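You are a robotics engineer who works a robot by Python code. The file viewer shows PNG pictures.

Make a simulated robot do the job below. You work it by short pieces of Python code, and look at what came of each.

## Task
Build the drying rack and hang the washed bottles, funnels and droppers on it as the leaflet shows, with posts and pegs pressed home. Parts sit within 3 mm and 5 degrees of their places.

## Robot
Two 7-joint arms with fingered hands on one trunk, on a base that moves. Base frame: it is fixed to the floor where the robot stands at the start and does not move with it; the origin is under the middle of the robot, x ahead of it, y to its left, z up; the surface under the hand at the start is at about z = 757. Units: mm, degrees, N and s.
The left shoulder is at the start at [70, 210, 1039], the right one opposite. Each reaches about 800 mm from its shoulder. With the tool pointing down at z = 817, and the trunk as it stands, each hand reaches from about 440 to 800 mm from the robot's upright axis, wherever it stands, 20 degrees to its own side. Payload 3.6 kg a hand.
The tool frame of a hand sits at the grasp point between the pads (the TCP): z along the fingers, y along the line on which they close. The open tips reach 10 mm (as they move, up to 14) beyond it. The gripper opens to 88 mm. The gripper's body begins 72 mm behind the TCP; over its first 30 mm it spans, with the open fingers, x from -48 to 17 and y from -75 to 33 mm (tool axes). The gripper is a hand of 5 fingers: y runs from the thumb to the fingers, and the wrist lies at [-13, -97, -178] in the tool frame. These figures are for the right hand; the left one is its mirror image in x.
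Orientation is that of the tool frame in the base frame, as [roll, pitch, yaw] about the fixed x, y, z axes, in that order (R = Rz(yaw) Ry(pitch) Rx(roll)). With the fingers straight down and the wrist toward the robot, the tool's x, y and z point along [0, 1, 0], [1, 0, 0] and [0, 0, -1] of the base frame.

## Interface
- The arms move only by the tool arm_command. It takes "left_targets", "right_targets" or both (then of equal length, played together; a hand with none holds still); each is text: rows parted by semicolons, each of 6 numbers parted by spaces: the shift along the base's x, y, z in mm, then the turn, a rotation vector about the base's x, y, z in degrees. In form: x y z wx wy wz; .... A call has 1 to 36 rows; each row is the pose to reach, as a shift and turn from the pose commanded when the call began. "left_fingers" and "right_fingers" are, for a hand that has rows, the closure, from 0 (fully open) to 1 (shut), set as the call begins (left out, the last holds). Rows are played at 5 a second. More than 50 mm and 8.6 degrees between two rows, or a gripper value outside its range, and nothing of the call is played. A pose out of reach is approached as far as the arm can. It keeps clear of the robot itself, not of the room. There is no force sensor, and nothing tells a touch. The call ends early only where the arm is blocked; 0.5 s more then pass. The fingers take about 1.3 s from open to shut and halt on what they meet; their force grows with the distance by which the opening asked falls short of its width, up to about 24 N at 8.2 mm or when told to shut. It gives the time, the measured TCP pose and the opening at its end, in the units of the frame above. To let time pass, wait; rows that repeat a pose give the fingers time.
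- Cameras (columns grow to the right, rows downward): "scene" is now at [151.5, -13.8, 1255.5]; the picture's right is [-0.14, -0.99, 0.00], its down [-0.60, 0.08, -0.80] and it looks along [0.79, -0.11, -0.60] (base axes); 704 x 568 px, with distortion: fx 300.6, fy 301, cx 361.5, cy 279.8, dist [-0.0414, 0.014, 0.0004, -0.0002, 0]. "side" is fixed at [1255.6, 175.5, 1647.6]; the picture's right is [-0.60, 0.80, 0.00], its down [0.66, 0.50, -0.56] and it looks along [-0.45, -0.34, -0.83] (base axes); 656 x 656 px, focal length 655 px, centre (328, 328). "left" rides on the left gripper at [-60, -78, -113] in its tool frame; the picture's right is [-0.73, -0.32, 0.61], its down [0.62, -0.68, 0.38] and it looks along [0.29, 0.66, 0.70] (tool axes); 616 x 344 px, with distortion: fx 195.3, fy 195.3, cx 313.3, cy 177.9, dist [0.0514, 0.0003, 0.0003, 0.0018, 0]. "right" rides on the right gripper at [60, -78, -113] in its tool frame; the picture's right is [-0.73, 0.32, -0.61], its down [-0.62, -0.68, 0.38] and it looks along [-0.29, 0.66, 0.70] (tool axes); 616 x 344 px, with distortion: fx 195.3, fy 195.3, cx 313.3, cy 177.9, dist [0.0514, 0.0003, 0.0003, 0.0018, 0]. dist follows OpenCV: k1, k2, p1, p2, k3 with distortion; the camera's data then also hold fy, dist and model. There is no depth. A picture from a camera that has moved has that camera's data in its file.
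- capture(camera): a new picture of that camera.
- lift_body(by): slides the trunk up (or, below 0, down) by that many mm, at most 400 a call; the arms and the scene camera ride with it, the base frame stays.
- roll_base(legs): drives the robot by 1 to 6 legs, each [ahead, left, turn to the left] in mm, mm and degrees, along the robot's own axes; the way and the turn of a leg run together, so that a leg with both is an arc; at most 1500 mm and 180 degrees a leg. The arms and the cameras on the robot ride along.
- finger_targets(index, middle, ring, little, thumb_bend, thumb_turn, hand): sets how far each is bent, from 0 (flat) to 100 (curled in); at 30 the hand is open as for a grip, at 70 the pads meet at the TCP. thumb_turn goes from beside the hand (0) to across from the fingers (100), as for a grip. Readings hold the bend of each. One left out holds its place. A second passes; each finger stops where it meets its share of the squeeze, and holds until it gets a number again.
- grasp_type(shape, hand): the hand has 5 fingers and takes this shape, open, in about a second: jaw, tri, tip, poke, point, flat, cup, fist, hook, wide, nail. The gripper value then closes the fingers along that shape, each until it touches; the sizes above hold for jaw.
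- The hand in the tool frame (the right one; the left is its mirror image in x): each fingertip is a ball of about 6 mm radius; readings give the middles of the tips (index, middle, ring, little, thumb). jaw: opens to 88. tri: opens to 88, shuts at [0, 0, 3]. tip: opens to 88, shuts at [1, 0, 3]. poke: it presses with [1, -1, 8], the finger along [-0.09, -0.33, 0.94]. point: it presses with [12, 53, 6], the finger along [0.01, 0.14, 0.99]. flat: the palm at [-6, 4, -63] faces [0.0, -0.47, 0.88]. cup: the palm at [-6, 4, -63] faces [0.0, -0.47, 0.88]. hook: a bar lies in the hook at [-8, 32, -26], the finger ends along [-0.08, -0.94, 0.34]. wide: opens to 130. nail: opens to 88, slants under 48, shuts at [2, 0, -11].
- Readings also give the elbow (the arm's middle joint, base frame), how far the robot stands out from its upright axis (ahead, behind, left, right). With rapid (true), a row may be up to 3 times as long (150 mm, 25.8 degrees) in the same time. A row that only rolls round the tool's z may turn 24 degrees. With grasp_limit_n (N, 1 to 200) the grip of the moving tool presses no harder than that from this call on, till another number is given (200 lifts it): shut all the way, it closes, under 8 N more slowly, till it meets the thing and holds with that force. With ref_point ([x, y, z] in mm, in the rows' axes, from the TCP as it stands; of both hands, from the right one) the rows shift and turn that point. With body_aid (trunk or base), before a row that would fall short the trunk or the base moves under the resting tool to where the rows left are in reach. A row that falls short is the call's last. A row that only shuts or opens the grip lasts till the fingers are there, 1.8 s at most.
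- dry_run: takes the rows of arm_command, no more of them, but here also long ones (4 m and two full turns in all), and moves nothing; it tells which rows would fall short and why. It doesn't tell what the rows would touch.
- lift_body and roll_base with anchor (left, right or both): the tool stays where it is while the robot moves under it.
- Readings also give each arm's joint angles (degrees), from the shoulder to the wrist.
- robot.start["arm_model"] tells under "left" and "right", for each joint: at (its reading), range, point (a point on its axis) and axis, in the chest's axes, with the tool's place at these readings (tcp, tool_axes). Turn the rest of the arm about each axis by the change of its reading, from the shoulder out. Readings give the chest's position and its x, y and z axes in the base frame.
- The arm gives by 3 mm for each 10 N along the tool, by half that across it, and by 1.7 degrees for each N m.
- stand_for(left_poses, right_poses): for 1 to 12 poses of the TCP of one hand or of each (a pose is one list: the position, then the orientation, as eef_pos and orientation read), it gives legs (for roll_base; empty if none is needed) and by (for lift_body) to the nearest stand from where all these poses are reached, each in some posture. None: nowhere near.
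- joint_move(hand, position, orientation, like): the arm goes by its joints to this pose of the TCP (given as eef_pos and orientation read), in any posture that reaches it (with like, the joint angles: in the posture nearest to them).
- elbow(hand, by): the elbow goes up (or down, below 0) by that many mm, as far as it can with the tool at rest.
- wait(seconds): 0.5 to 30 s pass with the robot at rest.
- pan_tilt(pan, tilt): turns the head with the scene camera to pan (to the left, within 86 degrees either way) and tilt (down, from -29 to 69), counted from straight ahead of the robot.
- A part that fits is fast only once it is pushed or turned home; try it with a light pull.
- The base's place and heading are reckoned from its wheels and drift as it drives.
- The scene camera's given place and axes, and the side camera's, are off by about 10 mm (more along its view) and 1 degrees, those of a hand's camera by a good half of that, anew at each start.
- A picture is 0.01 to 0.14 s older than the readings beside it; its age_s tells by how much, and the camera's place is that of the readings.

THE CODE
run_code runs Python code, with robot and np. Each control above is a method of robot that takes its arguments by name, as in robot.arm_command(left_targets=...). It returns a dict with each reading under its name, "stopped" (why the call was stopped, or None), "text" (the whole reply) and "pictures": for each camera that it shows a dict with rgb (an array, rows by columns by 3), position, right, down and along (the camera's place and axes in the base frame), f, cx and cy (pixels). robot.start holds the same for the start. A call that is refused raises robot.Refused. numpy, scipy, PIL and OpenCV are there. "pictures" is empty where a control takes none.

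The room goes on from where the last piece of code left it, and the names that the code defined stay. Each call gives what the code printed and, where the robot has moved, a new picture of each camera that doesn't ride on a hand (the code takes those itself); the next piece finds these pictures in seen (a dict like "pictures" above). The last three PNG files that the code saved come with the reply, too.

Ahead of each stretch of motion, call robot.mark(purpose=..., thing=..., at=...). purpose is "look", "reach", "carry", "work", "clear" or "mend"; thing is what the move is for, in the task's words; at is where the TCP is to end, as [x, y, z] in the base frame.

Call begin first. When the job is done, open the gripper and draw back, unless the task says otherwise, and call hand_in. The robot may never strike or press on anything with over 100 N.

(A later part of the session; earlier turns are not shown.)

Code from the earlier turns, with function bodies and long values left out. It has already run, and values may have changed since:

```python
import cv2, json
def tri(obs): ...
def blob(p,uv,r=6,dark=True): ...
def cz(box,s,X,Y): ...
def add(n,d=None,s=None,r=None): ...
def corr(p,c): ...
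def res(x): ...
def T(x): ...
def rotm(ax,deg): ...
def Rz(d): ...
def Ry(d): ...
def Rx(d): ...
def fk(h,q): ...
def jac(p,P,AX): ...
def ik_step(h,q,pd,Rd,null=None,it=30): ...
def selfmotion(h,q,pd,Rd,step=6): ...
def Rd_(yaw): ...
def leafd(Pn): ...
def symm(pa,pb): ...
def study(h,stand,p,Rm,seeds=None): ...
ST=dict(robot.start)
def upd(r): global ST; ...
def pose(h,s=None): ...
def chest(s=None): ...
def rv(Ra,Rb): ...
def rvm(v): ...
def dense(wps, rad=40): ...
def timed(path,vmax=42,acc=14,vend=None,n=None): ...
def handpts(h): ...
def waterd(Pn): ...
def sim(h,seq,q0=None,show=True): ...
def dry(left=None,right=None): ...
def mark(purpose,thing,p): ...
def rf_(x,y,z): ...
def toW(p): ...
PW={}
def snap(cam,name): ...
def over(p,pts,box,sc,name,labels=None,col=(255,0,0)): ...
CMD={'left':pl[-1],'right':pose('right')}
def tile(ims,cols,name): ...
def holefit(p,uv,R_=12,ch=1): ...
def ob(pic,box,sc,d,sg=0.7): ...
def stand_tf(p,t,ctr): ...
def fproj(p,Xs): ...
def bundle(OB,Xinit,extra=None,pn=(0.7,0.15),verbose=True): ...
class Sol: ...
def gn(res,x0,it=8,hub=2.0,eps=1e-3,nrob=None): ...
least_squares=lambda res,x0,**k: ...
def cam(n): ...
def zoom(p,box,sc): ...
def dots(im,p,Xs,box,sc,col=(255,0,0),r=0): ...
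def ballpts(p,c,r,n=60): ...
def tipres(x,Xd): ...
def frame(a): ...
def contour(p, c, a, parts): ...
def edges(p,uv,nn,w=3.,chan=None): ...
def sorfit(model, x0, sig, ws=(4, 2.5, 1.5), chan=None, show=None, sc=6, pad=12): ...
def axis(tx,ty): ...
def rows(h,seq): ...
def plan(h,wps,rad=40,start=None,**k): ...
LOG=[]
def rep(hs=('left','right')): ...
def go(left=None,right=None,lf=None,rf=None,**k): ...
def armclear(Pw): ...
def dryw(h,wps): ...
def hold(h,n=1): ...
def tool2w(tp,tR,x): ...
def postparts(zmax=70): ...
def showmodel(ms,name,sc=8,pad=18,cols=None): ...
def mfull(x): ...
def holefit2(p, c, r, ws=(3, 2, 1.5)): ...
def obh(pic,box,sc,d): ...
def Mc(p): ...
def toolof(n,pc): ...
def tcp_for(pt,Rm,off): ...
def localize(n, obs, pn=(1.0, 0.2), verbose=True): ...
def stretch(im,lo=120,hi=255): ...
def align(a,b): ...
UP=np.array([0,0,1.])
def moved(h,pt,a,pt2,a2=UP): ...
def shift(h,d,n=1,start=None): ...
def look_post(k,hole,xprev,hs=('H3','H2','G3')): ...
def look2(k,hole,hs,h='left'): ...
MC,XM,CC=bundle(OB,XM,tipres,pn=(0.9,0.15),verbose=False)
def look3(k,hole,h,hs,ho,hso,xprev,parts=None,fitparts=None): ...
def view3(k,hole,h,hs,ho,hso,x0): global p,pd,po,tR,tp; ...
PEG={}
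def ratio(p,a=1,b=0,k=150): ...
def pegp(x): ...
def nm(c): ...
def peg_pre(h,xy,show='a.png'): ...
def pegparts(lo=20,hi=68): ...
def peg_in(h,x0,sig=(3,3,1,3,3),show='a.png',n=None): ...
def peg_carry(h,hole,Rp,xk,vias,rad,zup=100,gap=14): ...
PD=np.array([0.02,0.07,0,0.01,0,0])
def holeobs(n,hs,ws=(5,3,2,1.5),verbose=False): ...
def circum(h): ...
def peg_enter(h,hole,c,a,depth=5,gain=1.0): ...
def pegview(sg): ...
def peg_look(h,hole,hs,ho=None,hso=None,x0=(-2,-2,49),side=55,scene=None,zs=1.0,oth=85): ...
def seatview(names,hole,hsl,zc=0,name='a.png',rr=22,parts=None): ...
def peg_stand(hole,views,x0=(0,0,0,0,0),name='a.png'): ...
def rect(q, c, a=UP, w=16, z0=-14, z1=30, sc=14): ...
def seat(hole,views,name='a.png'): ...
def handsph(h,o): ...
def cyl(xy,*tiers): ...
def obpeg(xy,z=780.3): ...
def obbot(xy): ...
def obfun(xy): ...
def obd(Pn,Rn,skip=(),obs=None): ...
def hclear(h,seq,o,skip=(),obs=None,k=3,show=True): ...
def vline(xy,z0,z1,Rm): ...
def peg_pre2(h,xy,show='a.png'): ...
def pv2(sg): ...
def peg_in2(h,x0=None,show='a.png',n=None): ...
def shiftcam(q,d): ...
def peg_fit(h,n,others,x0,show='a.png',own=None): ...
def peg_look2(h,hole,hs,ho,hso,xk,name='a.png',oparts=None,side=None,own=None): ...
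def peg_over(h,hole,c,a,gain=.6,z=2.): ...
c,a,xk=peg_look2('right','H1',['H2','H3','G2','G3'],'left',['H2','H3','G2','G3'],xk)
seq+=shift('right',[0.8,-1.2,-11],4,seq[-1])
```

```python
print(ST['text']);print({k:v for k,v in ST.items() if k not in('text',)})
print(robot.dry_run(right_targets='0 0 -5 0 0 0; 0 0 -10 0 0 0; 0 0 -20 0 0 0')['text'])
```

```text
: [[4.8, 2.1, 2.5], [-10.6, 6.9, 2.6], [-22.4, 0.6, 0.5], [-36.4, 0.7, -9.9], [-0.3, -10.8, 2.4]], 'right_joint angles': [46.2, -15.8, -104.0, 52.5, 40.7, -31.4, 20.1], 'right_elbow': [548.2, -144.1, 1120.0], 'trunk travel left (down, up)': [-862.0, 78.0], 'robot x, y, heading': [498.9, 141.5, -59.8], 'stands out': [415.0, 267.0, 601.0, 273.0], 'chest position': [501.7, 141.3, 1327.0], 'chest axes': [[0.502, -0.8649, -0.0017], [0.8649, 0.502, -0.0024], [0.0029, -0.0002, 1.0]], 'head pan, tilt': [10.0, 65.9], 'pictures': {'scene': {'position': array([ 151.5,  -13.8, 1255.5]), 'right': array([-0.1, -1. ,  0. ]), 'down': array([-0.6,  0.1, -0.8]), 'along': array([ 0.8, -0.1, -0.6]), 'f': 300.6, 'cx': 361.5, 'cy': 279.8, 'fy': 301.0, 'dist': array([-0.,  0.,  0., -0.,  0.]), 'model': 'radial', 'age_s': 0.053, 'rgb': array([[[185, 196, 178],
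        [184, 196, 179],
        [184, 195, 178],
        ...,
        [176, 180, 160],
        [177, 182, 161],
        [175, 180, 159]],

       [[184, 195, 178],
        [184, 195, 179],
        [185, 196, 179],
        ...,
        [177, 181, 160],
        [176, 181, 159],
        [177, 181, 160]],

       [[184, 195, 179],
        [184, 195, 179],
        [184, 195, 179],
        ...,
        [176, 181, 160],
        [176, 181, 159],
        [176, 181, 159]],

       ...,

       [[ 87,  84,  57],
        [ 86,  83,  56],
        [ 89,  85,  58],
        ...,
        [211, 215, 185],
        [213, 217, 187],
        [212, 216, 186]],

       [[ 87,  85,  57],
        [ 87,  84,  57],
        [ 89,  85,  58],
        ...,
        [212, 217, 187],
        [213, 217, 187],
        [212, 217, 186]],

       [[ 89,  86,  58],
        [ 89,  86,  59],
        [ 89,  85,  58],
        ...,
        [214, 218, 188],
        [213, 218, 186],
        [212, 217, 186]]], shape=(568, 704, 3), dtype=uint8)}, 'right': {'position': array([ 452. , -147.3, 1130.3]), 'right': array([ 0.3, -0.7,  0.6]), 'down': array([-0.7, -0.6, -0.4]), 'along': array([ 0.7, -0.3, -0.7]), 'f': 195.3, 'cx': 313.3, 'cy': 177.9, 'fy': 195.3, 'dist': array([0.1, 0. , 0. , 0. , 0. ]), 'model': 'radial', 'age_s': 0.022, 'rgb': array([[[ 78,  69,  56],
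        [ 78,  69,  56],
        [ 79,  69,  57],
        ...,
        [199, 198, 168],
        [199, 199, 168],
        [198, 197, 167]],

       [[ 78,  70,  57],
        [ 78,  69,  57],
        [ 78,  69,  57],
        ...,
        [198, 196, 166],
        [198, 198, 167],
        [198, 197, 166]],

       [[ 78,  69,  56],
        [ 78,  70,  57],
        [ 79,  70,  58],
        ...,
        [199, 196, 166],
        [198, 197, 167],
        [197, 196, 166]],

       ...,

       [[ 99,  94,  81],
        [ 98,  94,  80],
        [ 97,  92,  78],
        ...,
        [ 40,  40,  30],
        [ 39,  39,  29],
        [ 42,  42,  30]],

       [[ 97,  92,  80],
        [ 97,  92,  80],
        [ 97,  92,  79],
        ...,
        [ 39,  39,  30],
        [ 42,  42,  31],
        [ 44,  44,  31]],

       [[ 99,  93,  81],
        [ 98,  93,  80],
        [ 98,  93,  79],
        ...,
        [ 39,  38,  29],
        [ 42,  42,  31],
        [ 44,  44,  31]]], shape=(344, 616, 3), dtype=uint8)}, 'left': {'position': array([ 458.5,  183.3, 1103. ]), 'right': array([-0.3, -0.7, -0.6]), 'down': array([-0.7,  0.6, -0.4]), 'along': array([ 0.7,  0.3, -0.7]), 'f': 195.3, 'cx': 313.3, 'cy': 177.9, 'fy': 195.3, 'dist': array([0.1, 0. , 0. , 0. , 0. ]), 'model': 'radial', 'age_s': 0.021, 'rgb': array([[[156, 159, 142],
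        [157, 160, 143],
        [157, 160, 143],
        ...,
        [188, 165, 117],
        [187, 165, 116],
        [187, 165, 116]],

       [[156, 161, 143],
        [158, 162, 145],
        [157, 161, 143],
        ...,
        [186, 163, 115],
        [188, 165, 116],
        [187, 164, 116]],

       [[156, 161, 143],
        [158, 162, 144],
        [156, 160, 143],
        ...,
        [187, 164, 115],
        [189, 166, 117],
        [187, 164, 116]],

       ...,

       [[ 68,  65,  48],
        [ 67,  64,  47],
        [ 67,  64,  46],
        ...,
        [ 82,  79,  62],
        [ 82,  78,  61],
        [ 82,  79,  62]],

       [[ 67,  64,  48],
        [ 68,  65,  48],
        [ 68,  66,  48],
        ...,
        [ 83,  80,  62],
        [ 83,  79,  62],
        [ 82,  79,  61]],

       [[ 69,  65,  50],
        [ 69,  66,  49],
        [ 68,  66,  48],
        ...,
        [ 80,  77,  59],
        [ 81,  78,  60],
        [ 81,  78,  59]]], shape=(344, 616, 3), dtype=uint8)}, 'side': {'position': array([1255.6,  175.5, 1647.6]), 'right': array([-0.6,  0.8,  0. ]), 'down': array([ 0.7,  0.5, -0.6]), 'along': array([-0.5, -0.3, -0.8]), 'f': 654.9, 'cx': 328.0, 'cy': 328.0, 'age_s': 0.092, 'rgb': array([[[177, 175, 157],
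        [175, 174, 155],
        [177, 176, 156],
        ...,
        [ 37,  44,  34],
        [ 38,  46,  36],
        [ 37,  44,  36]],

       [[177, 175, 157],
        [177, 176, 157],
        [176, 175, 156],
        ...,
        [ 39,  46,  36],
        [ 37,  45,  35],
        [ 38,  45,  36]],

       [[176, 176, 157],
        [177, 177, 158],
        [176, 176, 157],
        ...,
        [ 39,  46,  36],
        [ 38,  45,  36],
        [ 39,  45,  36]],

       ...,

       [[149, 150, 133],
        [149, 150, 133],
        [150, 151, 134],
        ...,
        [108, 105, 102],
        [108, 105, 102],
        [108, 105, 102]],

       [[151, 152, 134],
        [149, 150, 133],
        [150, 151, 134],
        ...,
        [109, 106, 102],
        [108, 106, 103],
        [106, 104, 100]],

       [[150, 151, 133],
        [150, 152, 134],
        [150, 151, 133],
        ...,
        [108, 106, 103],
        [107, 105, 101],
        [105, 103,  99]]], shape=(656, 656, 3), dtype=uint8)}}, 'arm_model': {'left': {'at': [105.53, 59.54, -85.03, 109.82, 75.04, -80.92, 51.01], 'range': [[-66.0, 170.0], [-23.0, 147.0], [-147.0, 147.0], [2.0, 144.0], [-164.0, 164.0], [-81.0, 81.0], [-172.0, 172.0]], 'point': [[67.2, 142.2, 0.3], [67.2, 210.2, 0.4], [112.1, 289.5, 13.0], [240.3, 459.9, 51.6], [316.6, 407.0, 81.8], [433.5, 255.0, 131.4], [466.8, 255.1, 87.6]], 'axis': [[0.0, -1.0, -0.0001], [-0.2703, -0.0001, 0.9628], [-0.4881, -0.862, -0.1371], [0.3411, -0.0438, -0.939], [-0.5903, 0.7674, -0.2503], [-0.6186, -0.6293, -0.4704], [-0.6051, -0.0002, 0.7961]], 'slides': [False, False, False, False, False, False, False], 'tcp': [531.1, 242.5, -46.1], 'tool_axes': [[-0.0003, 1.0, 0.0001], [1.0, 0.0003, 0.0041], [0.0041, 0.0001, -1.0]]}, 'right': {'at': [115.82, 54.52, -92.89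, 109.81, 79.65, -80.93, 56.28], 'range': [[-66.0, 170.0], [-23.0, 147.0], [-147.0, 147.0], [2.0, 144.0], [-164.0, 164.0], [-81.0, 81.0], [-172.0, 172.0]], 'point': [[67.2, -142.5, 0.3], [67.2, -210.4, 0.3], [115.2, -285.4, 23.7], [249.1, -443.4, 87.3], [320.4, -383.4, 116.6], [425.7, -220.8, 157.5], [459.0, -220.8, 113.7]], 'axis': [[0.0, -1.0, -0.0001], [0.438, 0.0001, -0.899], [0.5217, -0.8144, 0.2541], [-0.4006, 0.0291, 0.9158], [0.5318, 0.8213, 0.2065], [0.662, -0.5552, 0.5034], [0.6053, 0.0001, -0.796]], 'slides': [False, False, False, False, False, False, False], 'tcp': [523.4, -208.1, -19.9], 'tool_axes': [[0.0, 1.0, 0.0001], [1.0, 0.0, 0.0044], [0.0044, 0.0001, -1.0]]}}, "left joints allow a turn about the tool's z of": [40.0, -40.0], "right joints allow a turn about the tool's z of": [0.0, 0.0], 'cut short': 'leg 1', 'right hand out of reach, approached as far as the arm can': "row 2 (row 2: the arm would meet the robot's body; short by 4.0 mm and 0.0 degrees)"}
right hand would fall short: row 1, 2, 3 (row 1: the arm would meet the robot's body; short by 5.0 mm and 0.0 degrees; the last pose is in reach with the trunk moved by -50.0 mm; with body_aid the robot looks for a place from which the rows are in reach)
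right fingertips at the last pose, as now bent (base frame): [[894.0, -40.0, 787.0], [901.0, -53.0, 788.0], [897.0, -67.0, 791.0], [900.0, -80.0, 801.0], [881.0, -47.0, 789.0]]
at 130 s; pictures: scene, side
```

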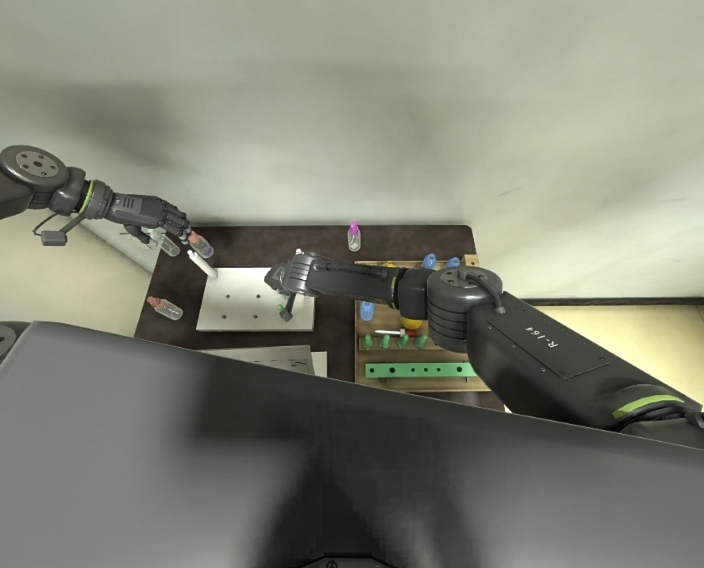

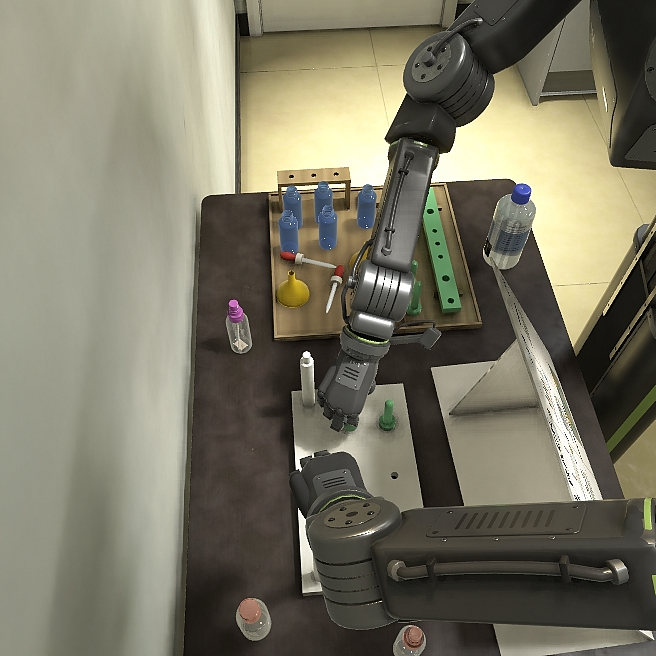

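```python
for k in list(ST):
    if 'out of reach' in k or k in('cut short','pictures_'): del ST[k]
CMD['right']=(np.array([615.9,648.2,811.0]),CMD['right'][1])
def go(left=None,right=None,lf=None,rf=None,**k):
    n=max(len(left or []),len(right or []))
    if left: k['left_targets']=rows('left',left+[left[-1]]*(n-len(left)))
    if right: k['right_targets']=rows('right',right+[right[-1]]*(n-len(right)))
    if lf is not None: k['left_fingers']=lf
    if rf is not None: k['right_fingers']=rf
    r=upd(robot.arm_command(**k));bad=[(a,b) for a,b in r.items() if 'out of reach' in a]
    for h,s in(('left',left),('right',right)):
        if s: CMD[h]=s[-1];LOG.append((h,CMD[h],pose(h),list(ST[h+'_joint angles'])))
    rep([h for h,s in(('left',left),('right',right)) if s])
    if r['stopped'] or bad:
        print('!!!',r['stopped'],bad)
        for h,s in(('left',left),('right',right)):
            if s: CMD[h]=pose(h)
        raise RuntimeError('fell short')
    return r
def about(h,pt,dyaw,d,n,start=None):
    p0,R0_=start or CMD[h];return [(pt+Rz(dyaw*(i+1)/n)@(p0-pt)+np.array(d,float)*(i+1)/n,Rz(dyaw*(i+1)/n)@R0_) for i in range(n)]
for dy in(8,12,16):
    s1=about('right',XM['H1'],dy,[0,0,-4],3);s1+=shift('right',[0.8,-1.2,-17],5,s1[-1]);dry(right=s1);hclear('right',s1,6)
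```

```text
DRY: right hand would fall short: row 3, 4, 5, 6, 7, 8 (row 3: the arm would meet the robot's body; short by 3.0 mm and 4.0 degrees; the last pose is in reach with the trunk moved by -50.0 mm; with body_aid the robot looks for a place from which the rows are in reach)
right clear P1:16 G1:21 strut:78
DRY: right hand would fall short: row 2, 3, 4, 5, 6, 7, 8 (row 2: the arm would meet the robot's body; short by 1.0 mm and 4.0 degrees; the last pose is in reach with the trunk moved by -50.0 mm; with body_aid the robot looks for a place from which the rows are in reach)
right clear P1:15 G1:22 strut:81
DRY: right hand would fall short: row 2, 3, 4, 5, 6, 7, 8 (row 2: the arm would meet the robot's body; short by 1.0 mm and 5.0 degrees; the last pose is in reach with the trunk moved by -50.0 mm; with body_aid the robot looks for a place from which the rows are in reach)
right clear P1:13 G1:23 strut:85
at 130 s; pictures: scene, side
```

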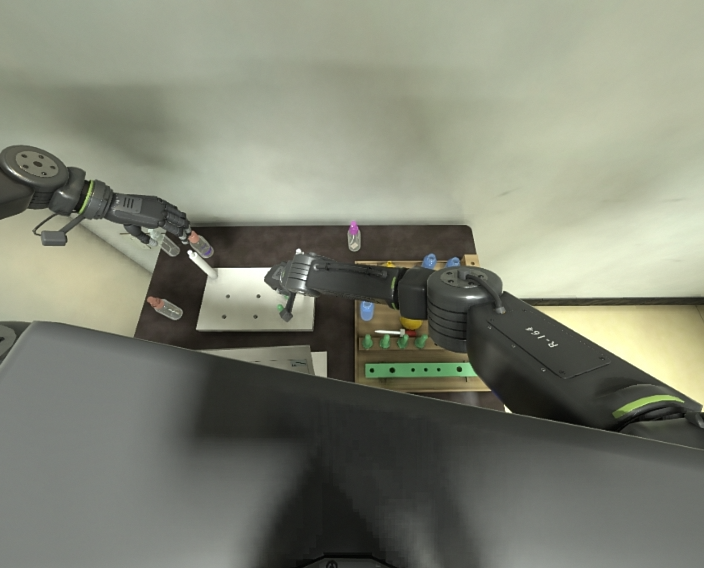

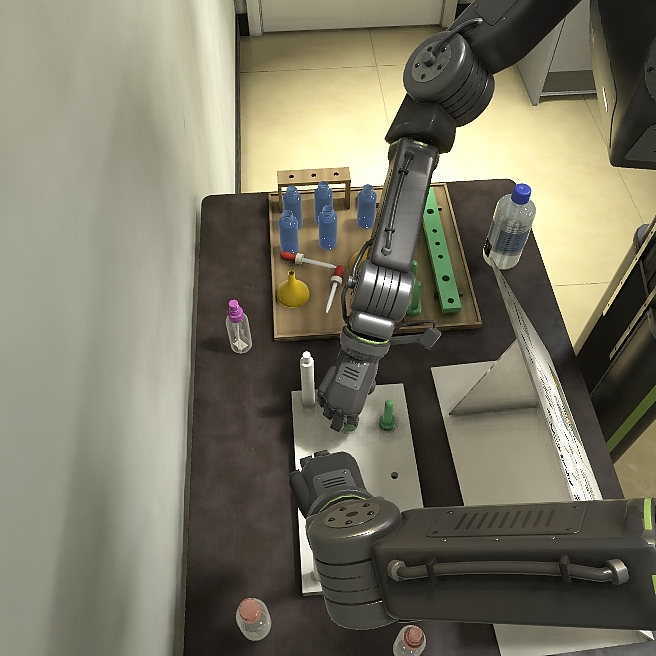

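```python
def body(by,**k):
    r=upd(robot.lift_body(by=by,**k));anc=k.get('anchor')
    for h in('left','right'):
        if anc not in(h,'both'): CMD[h]=(CMD[h][0]+[0,0,by],CMD[h][1])
    rep();return r
mark('work','peg',XM['H1']+[0,0,21])
body(-11);print(ST['right_fingertips'])
seat('H1',[('right',['H2','H3','G2','G3']),('left',['H2','H3','G2','G3']),('side',None)])
```

```text
left [650.1 841.4 986. ] err [ 0.1  1.4 -3. ] [-0.1 -0.2 -0.2] open 48.0 q [ 55  93 -85  95 133 -53 -93] elbow [ 389  965 1310] leaf 178
right [614.9 648.8 802.6] err [-1.   0.6  2.6] [ 0.  -0.1 -0.1] open 3.4 q [  47  -16 -104   52   41  -31   20] elbow [ 469  323 1110] leaf 62
t 131.4 chest z 1316.0 stopped None
[[4.8, 2.6, 3.3], [-10.6, 6.9, 2.6], [-22.4, 0.6, 0.5], [-36.4, 0.7, -9.9], [-0.3, -10.8, 2.4]]
R122 ['H2', 'H3', 'G2', 'G3']
elev 54.3 az -161 d 161
L123 ['H2', 'H3', 'G2', 'G3']
elev 50.2 az 98 d 407
elev 64.1 az 82 d 965
at 131 s; pictures: scene, side, a.png
```

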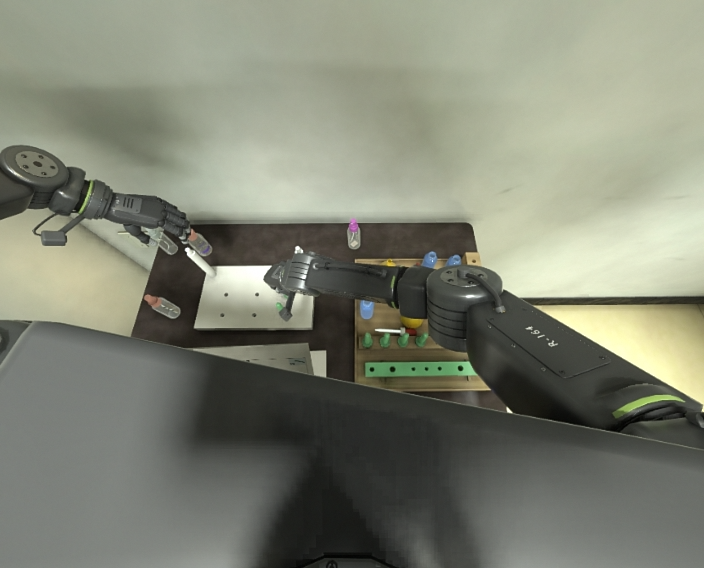

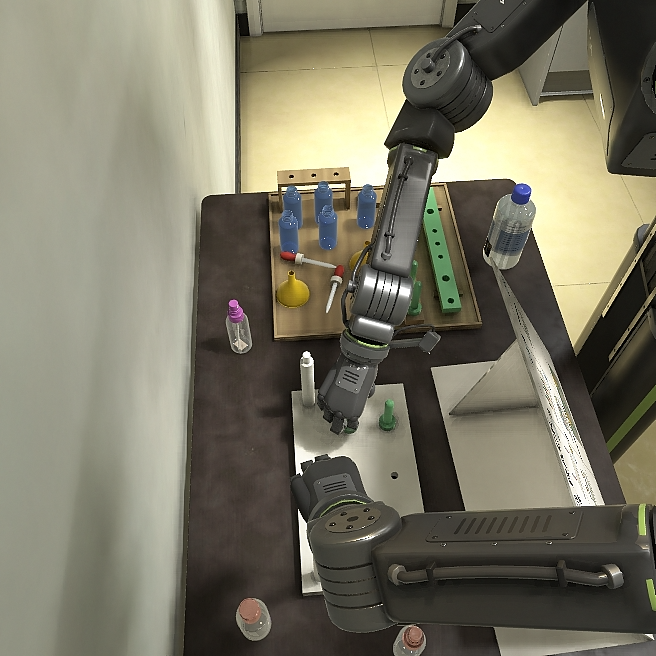

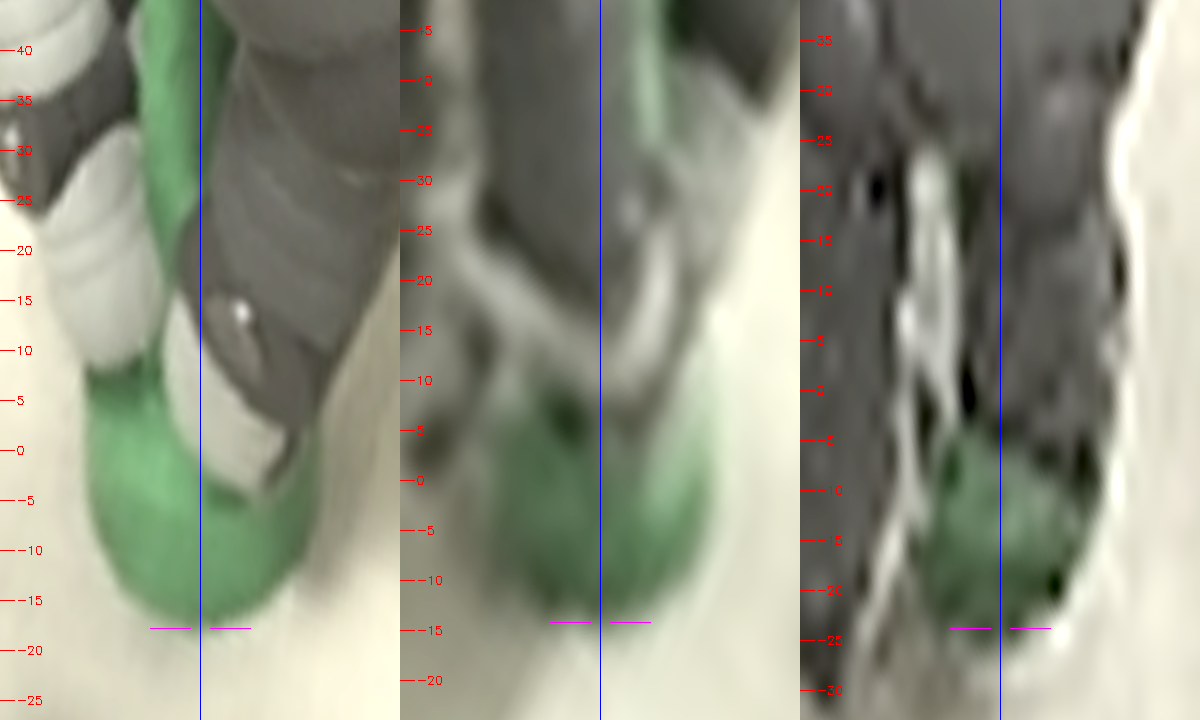

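```python
body(-9);print(ST['right_fingertips'])
seat('H1',[('right',['H2','H3','G2','G3']),('left',['H2','H3','G2','G3'])],name='b.png')
go(right=shift('right',[0,0,16],4));print(ST['right_fingertips'])
seat('H1',[('right',['H2','H3','G2','G3']),('left',['H2','H3','G2','G3']),('side',None)])
```

```text
left [650.5 840.8 978.1] err [ 0.5  0.8 -1.9] [-0.1 -0.2 -0.1] open 48.0 q [ 49  93 -79  95 134 -53 -93] elbow [ 393  966 1302] leaf 170
right [614.5 650.1 797.9] err [-1.4  1.9  6.9] [ 0.  -0.3 -0.2] open 3.0 q [  47  -16 -104   54   41  -32   21] elbow [ 469  320 1105] leaf 62
t 132.3 chest z 1306.0 stopped None
[[5.1, 0.8, 2.7], [-8.4, 6.5, 2.9], [-22.4, 0.6, 0.5], [-36.4, 0.7, -9.9], [1.3, -11.4, 1.7]]
R125 ['H2', 'H3', 'G2', 'G3']
elev 53.1 az -161 d 158
L126 ['H2', 'H3', 'G2', 'G3']
elev 49.4 az 97 d 400
right [615.4 648.5 804.2] err [-0.5  0.3 -2.8] [ 0.   0.1 -0.3] open 1.4 q [ 43 -14 -96  56  37 -37  16] elbow [ 459  315 1091] leaf 59
t 133.5 chest z 1307.0 stopped None
[[5.1, 0.8, 2.7], [-9.9, 8.4, 4.7], [-23.3, -1.7, -0.3], [-35.6, 1.1, -9.8], [1.7, -9.1, 2.3]]
R127 ['H2', 'H3', 'G2', 'G3']
elev 54.7 az -161 d 162
L128 ['H2', 'H3', 'G2', 'G3']
elev 49.4 az 97 d 400
elev 64.1 az 82 d 965
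at 134 s; pictures: scene, side, b.png, a.png
```

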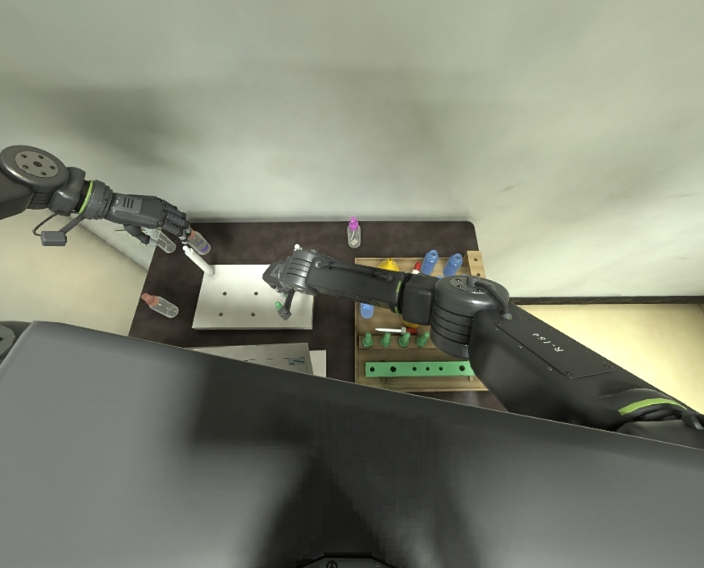

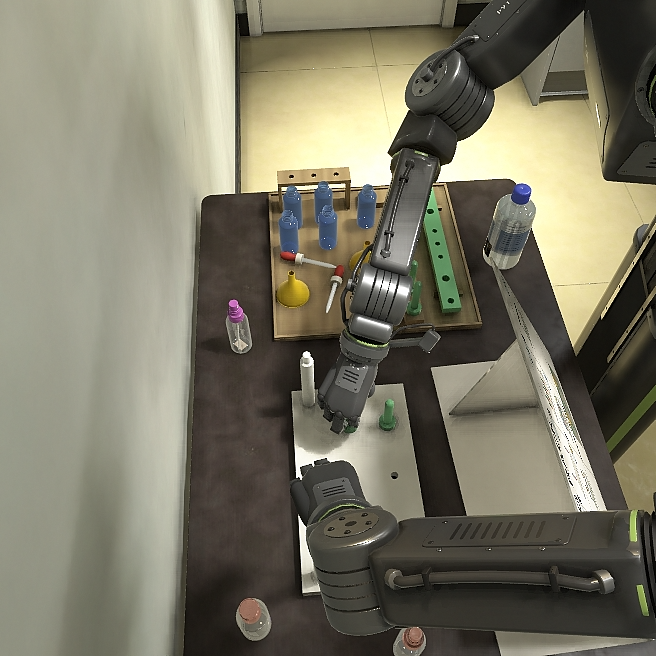

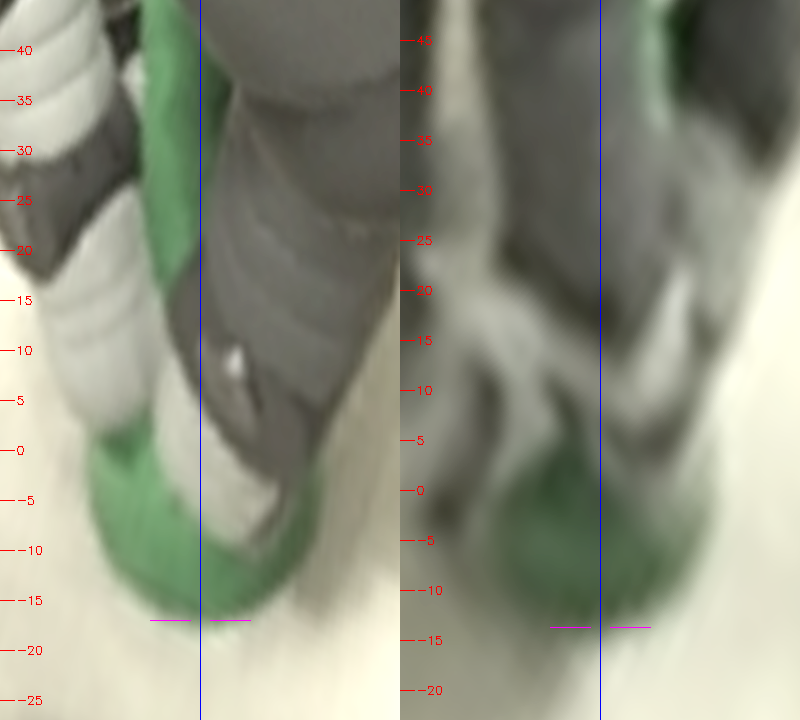

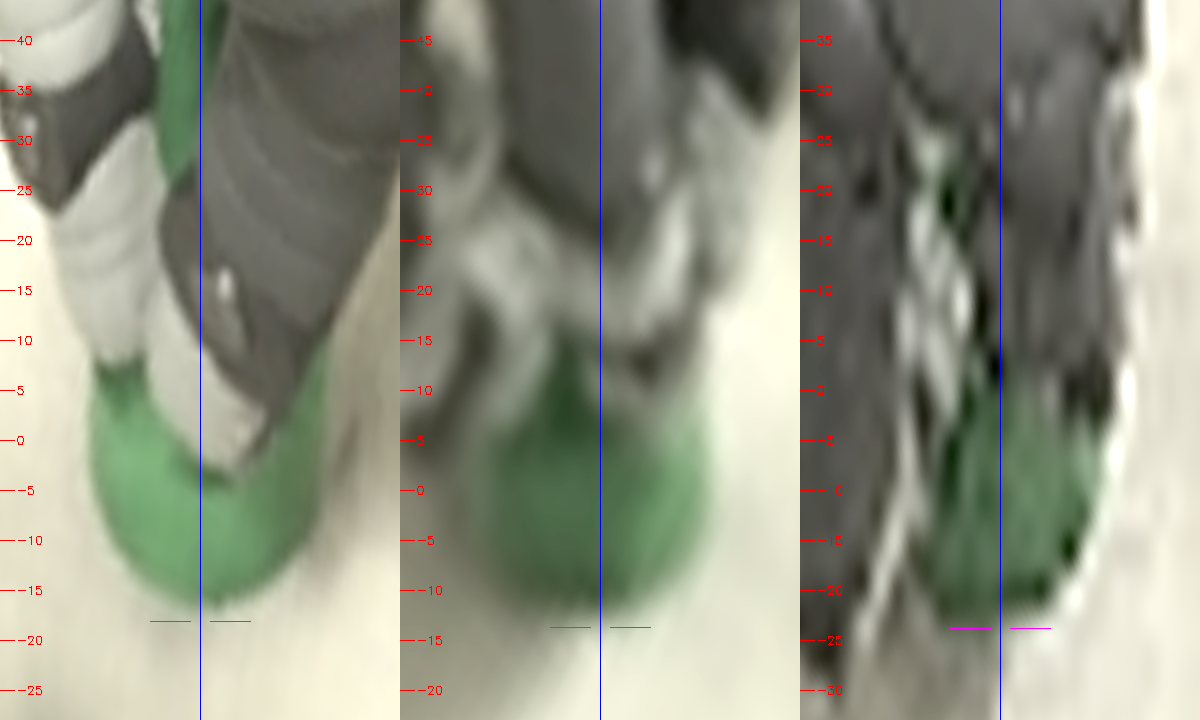

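```python
go(right=shift('right',[0,0,4],2));print(ST['right_fingertips'])
seat('H1',[('right',['H2','H3','G2','G3']),('left',['H2','H3','G2','G3']),('side',None)])
```

```text
right [616.1 650.5 808.5] err [ 0.2  2.3 -2.5] [ 0.   0.1 -0.3] open 1.4 q [ 41 -13 -93  58  35 -38  13] elbow [ 451  312 1089] leaf 58
t 134.3 chest z 1307.0 stopped None
[[4.8, -0.1, 3.1], [-9.6, 7.9, 4.2], [-23.3, -1.7, -0.3], [-35.6, 1.1, -9.8], [2.5, -8.6, 2.0]]
R130 ['H2', 'H3', 'G2', 'G3']
elev 55.3 az -161 d 165
L131 ['H2', 'H3', 'G2', 'G3']
elev 49.3 az 97 d 400
elev 64.1 az 82 d 965
at 134 s; pictures: scene, side, a.png
```

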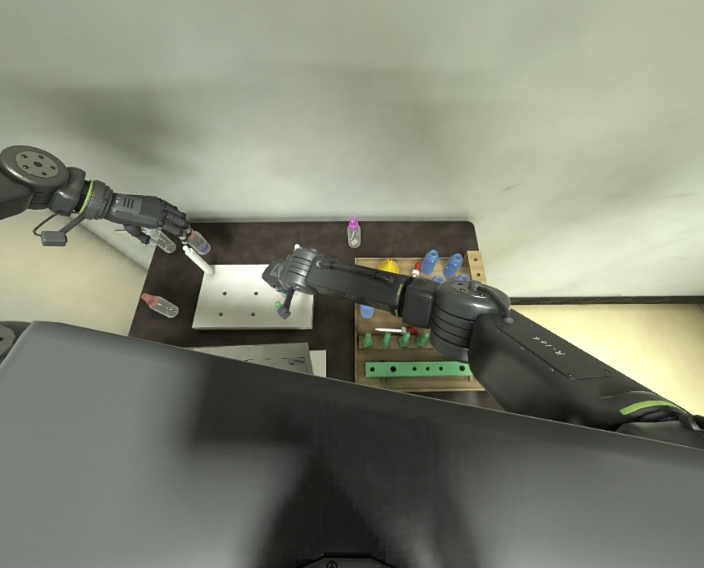

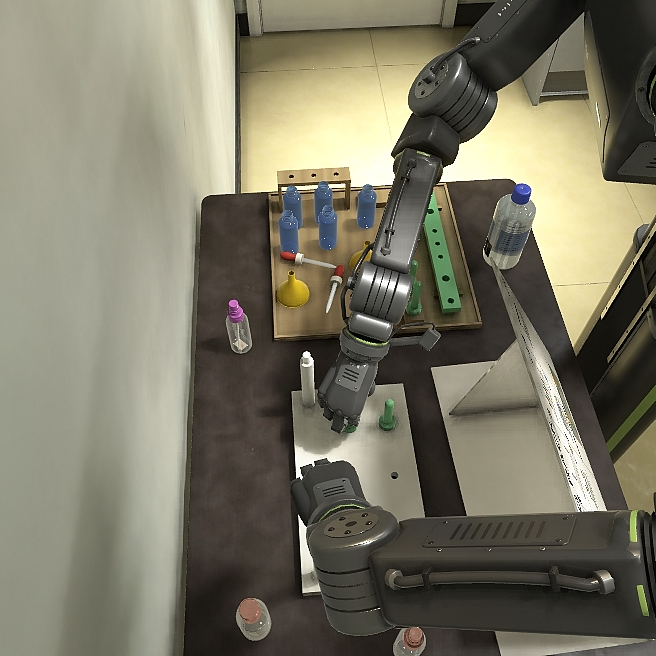

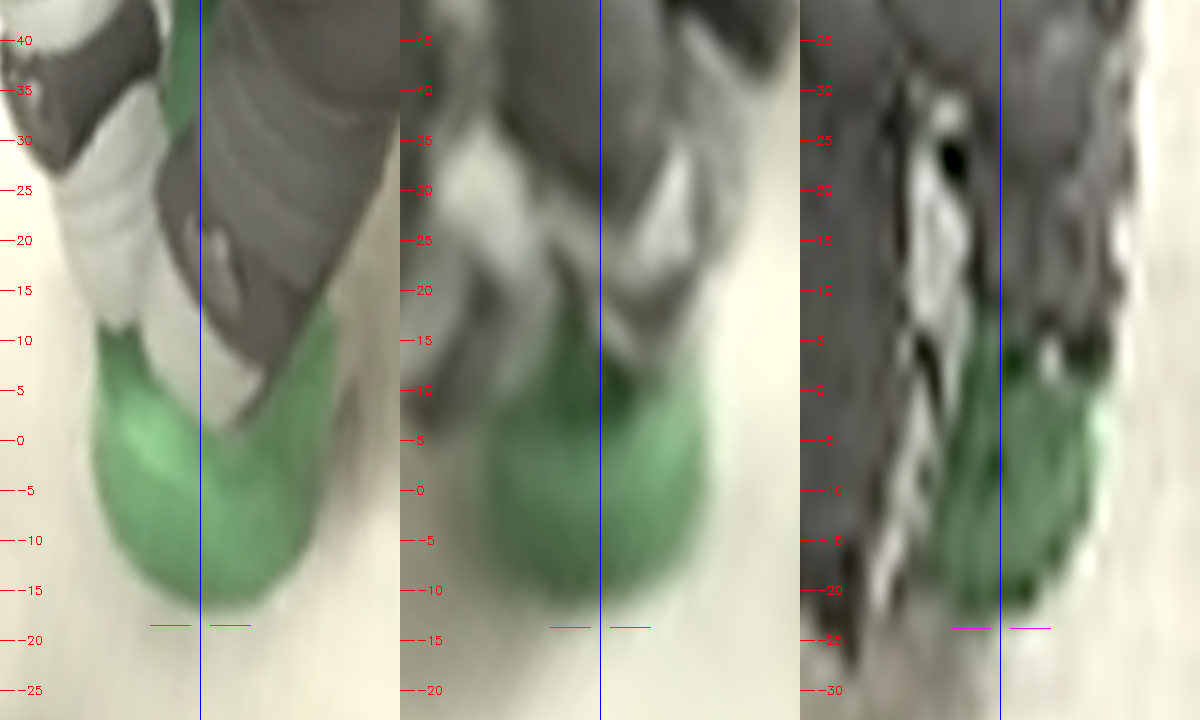

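```python
mark('mend','peg',CMD['right'][0]+[0,0,-6])
go(right=shift('right',[0,-0.5,-6],6),rf=0.8)
seat('H1',[('right',['H2','H3','G2','G3']),('left',['H2','H3','G2','G3']),('side',None)])
n=list(PW)[-3];q=localize(n,holeobs(n,['H2','H3','G2','G3']),verbose=False);tp,tR=toolof(n,q);print('peg in tool',tR.T@(XM['H1']+[0,0,12]-tp))
# what the left arm will need at the holder
for yaw in(-150,-165):
  for i in(3,6):
    dryw('left',[((640,700,980),Rd_(-100)),((560,500,960),Rd_(yaw)),(np.r_[PEG[i],910],Rd_(yaw)),(np.r_[PEG[i],803],Rd_(yaw))])
```

```text
right [614.8 648.9 804.3] err [-1.1  1.2 -0.7] [-0.  -0.  -0.2] open 16.8 q [ 41 -13 -93  57  35 -38  13] elbow [ 452  309 1086] leaf 60
t 135.8 chest z 1306.0 stopped None
R133 ['H2', 'H3', 'G2', 'G3']
elev 54.4 az -160 d 164
L134 ['H2', 'H3', 'G2', 'G3']
elev 49.4 az 97 d 400
elev 64.1 az 82 d 965
peg in tool [-4.4 -1.  11.5]
left [496.1 319.7 803. ] left hand would fall short: row 2, 3, 4 (row 2: the arm would meet the other arm; short by 160.0 mm and 37.0 degrees; another posture of the arm reaches the last pose; with body_aid the robot looks for a place from which the rows are in reach)
left [495.  445.7 803. ] left hand would fall short: row 2, 3, 4 (row 2: the arm would meet the other arm; short by 160.0 mm and 37.0 degrees; the last pose is in reach with the trunk moved by -300.0 mm; with body_aid the robot looks for a place from which the rows are in reach)
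left [496.1 319.7 803. ] left hand would fall short: row 2, 3, 4 (row 2: the arm would meet the other arm; short by 162.0 mm and 49.0 degrees; another posture of the arm reaches the last pose; with body_aid the robot looks for a place from which the rows are in reach)
left [495.  445.7 803. ] left hand would fall short: row 2, 3, 4 (row 2: the arm would meet the other arm; short by 162.0 mm and 49.0 degrees; the last pose is in reach with the trunk moved by -300.0 mm; with body_aid the robot looks for a place from which the rows are in reach)
at 136 s; pictures: scene, side, a.png
```

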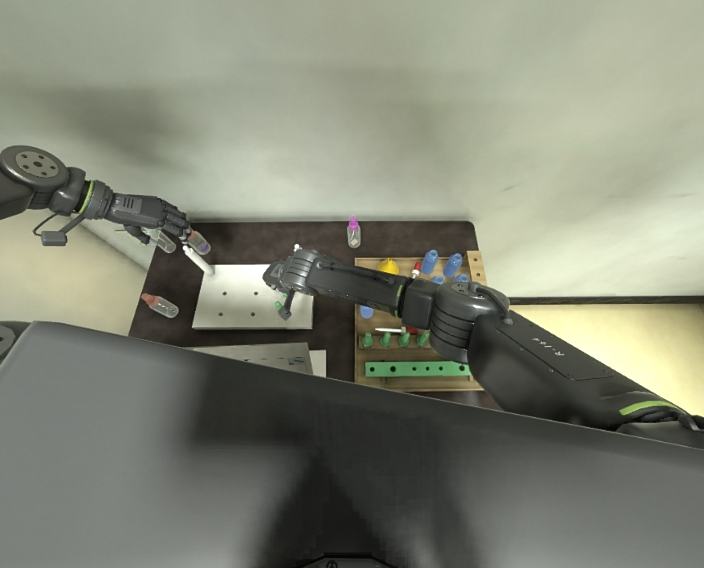

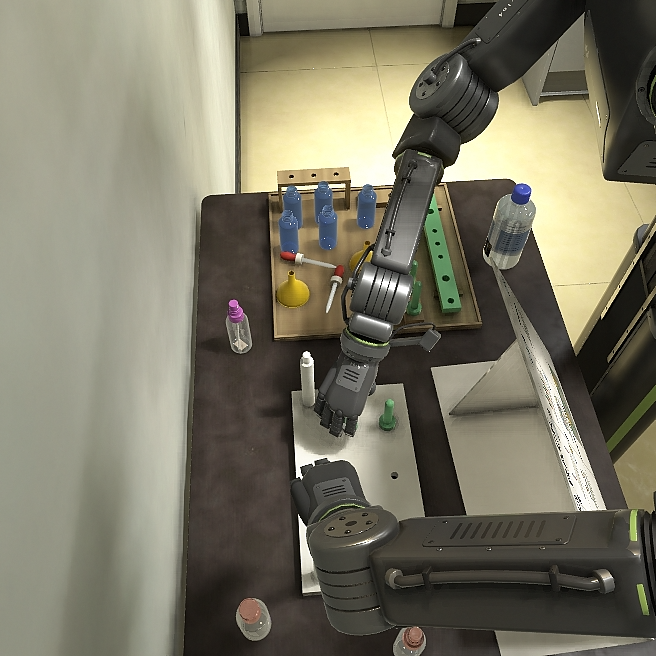

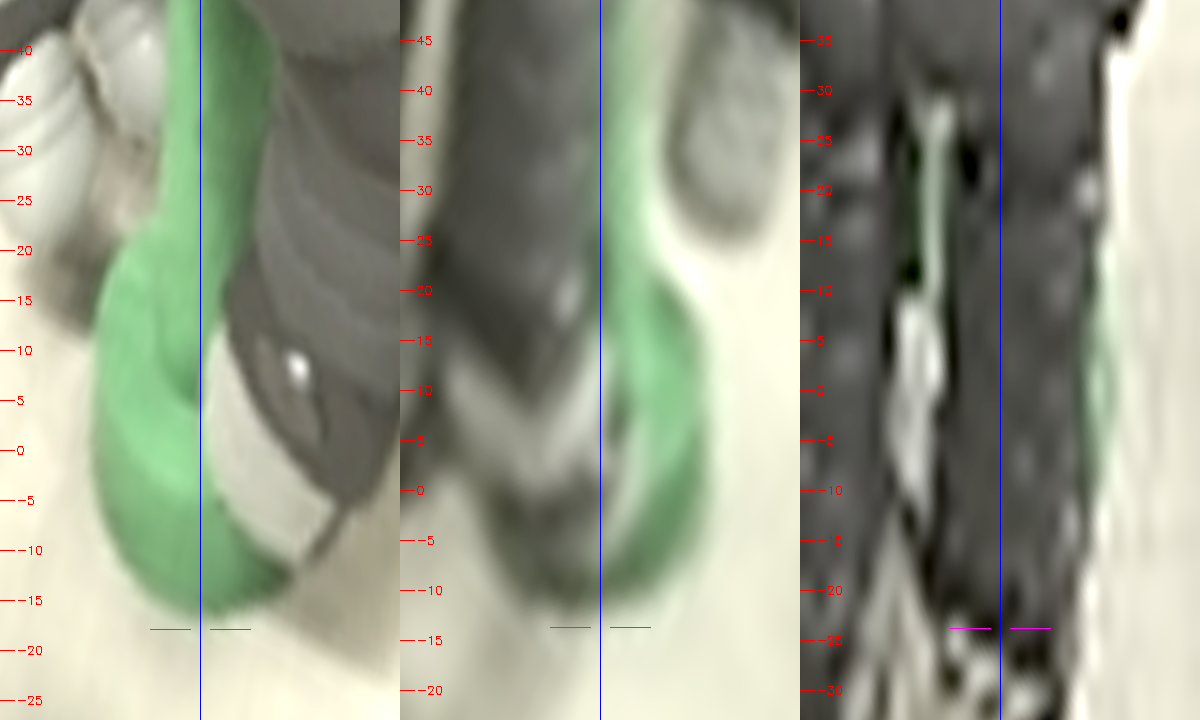

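```python
def standview(hole,views,name='a.png',sc=6):
    ims=[];qs=[]
    for h,hs in views:
        n=nm(h if h!='side' else 'D');snap(h,n)
        q=corr(cam(n),PD) if h=='side' else localize(n,holeobs(n,hs,verbose=True),verbose=False);qs.append(q)
        v=q['position']-XM[hole];D=np.linalg.norm(v[:2]);ze=-11.3*v[2]/(D-11.3);z1=100
        im=rect(q,XM[hole],z0=-35,z1=z1,sc=sc,w=24);y=int((z1-ze)*sc);cv2.line(im,(19*sc,y),(29*sc,y),(255,0,255),1)
        for u in(-6,6):
            for z in range(20,75,6): cv2.circle(im,(int((24+u)*sc),(z1-z)*sc),1,(255,0,0),-1)
        ims.append(im)
    tile(ims,len(ims),name);return qs
HS=['H2','H3','G2','G3']
qs=standview('G1',[('right',HS),('left',HS),('side',None),('scene',HS)])
qs=standview('H1',[('right',HS),('left',HS)],name='b.png')
```

```text
R136 ['H2', 'H3', 'G2', 'G3']
elev 70.5 az -138 d 142
L137 ['H2', 'H3', 'G2', 'G3']
elev 49.5 az 85 d 400
elev 63.4 az 75 d 971
S139 ['H2', 'H3', 'G2', 'G3']
elev 67.4 az -140 d 762
R140 ['H2', 'H3', 'G2', 'G3']
elev 54.4 az -160 d 164
L141 ['H2', 'H3', 'G2', 'G3']
elev 49.4 az 97 d 400
at 136 s; pictures: a.png, b.png
```

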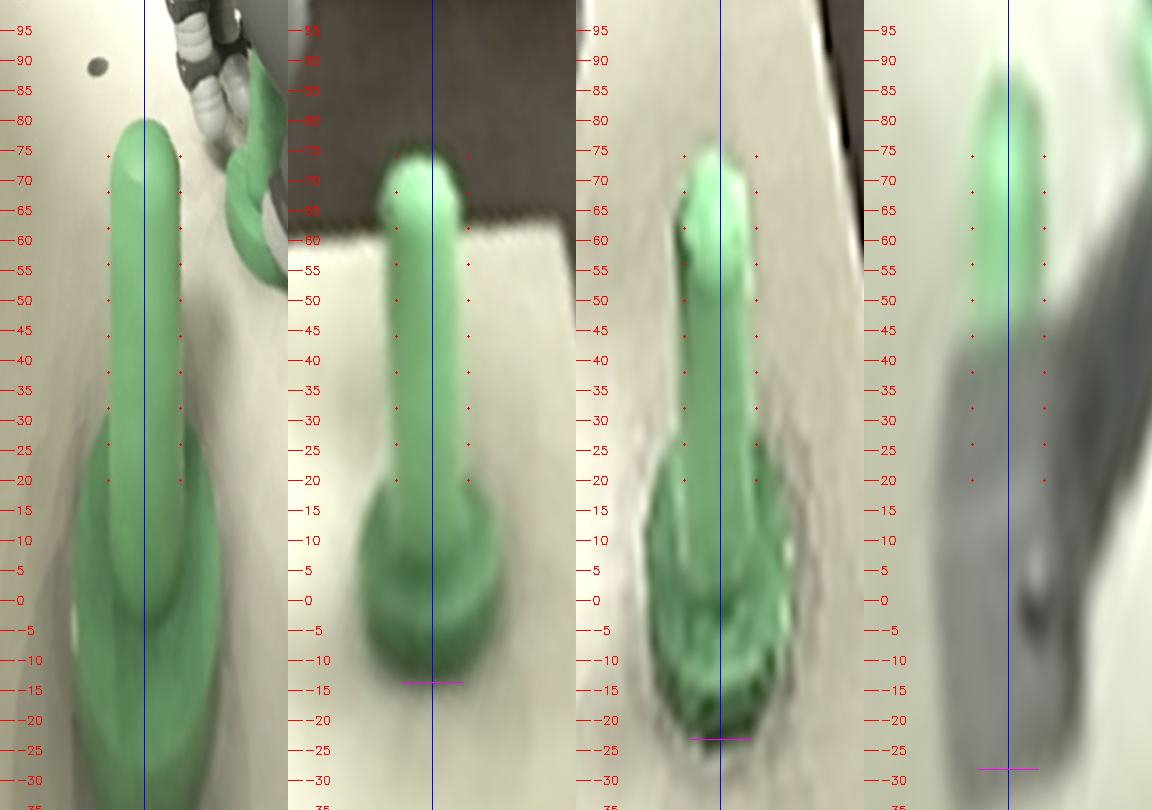

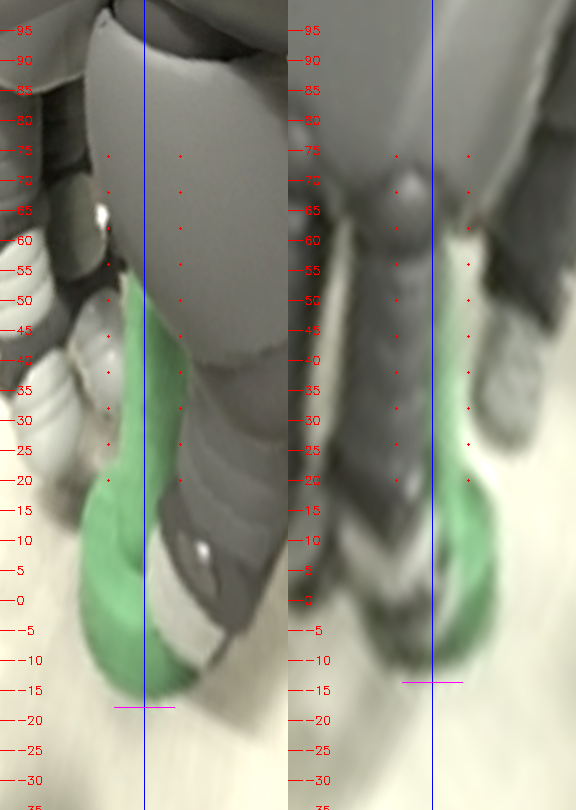

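```python
mark('work','peg',XM['H1']+[0,0,19])
go(right=shift('right',[1.8,-1.2,0.5],6),rf=1,grasp_limit_n=6);print(ST['right_fingertips'])
seat('H1',[('right',HS),('left',HS)],name='b.png')
s=shift('right',[0.5,-1,-10],3);dry(right=s)
go(right=s)
body(-10);print(ST['right_fingertips'])
seat('H1',[('right',HS),('left',HS),('side',None)])
```

```text
right [615.  647.2 805.7] err [-2.7  0.7  0.2] [-0.  -0.  -0.1] open 0.0 q [ 41 -14 -93  57  35 -38  13] elbow [ 452  309 1087] leaf 60
t 137.8 chest z 1307.0 stopped None
[[4.6, 0.8, 3.2], [-9.0, 9.4, 3.8], [-23.4, -1.1, -0.4], [-35.1, 1.2, -9.4], [1.5, -9.2, 3.7]]
R142 ['H2', 'H3', 'G2', 'G3']
elev 54.7 az -160 d 163
L143 ['H2', 'H3', 'G2', 'G3']
elev 49.3 az 97 d 400
DRY: every row is in reach
right [616.2 648.4 800.5] err [-2.   2.9  5. ] [ 0.2 -0.2  0. ] open 0.0 q [ 42 -14 -94  54  37 -36  13] elbow [ 454  317 1091] leaf 60
t 139.0 chest z 1306.0 stopped None
left [647.6 841.7 968.5] err [-2.4  1.7 -1.5] [-0.  -0.3 -0.2] open 48.0 q [ 53  93 -83  94 134 -53 -93] elbow [ 391  963 1294] leaf 161
right [615.1 649.7 798.8] err [-3.1  4.2 13.3] [ 0.2 -0.3  0.1] open 0.0 q [ 42 -14 -94  56  37 -37  13] elbow [ 455  317 1085] leaf 59
t 139.8 chest z 1297.0 stopped None
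[[4.5, -1.1, 2.8], [-9.2, 7.0, 3.1], [-23.4, -1.1, -0.4], [-35.1, 1.2, -9.4], [2.0, -9.5, 3.1]]
R144 ['H2', 'H3', 'G2', 'G3']
elev 52.9 az -161 d 158
L145 ['H2', 'H3', 'G2', 'G3']
elev 48.5 az 98 d 393
elev 64.1 az 82 d 965
at 140 s; pictures: scene, side, b.png, a.png
```

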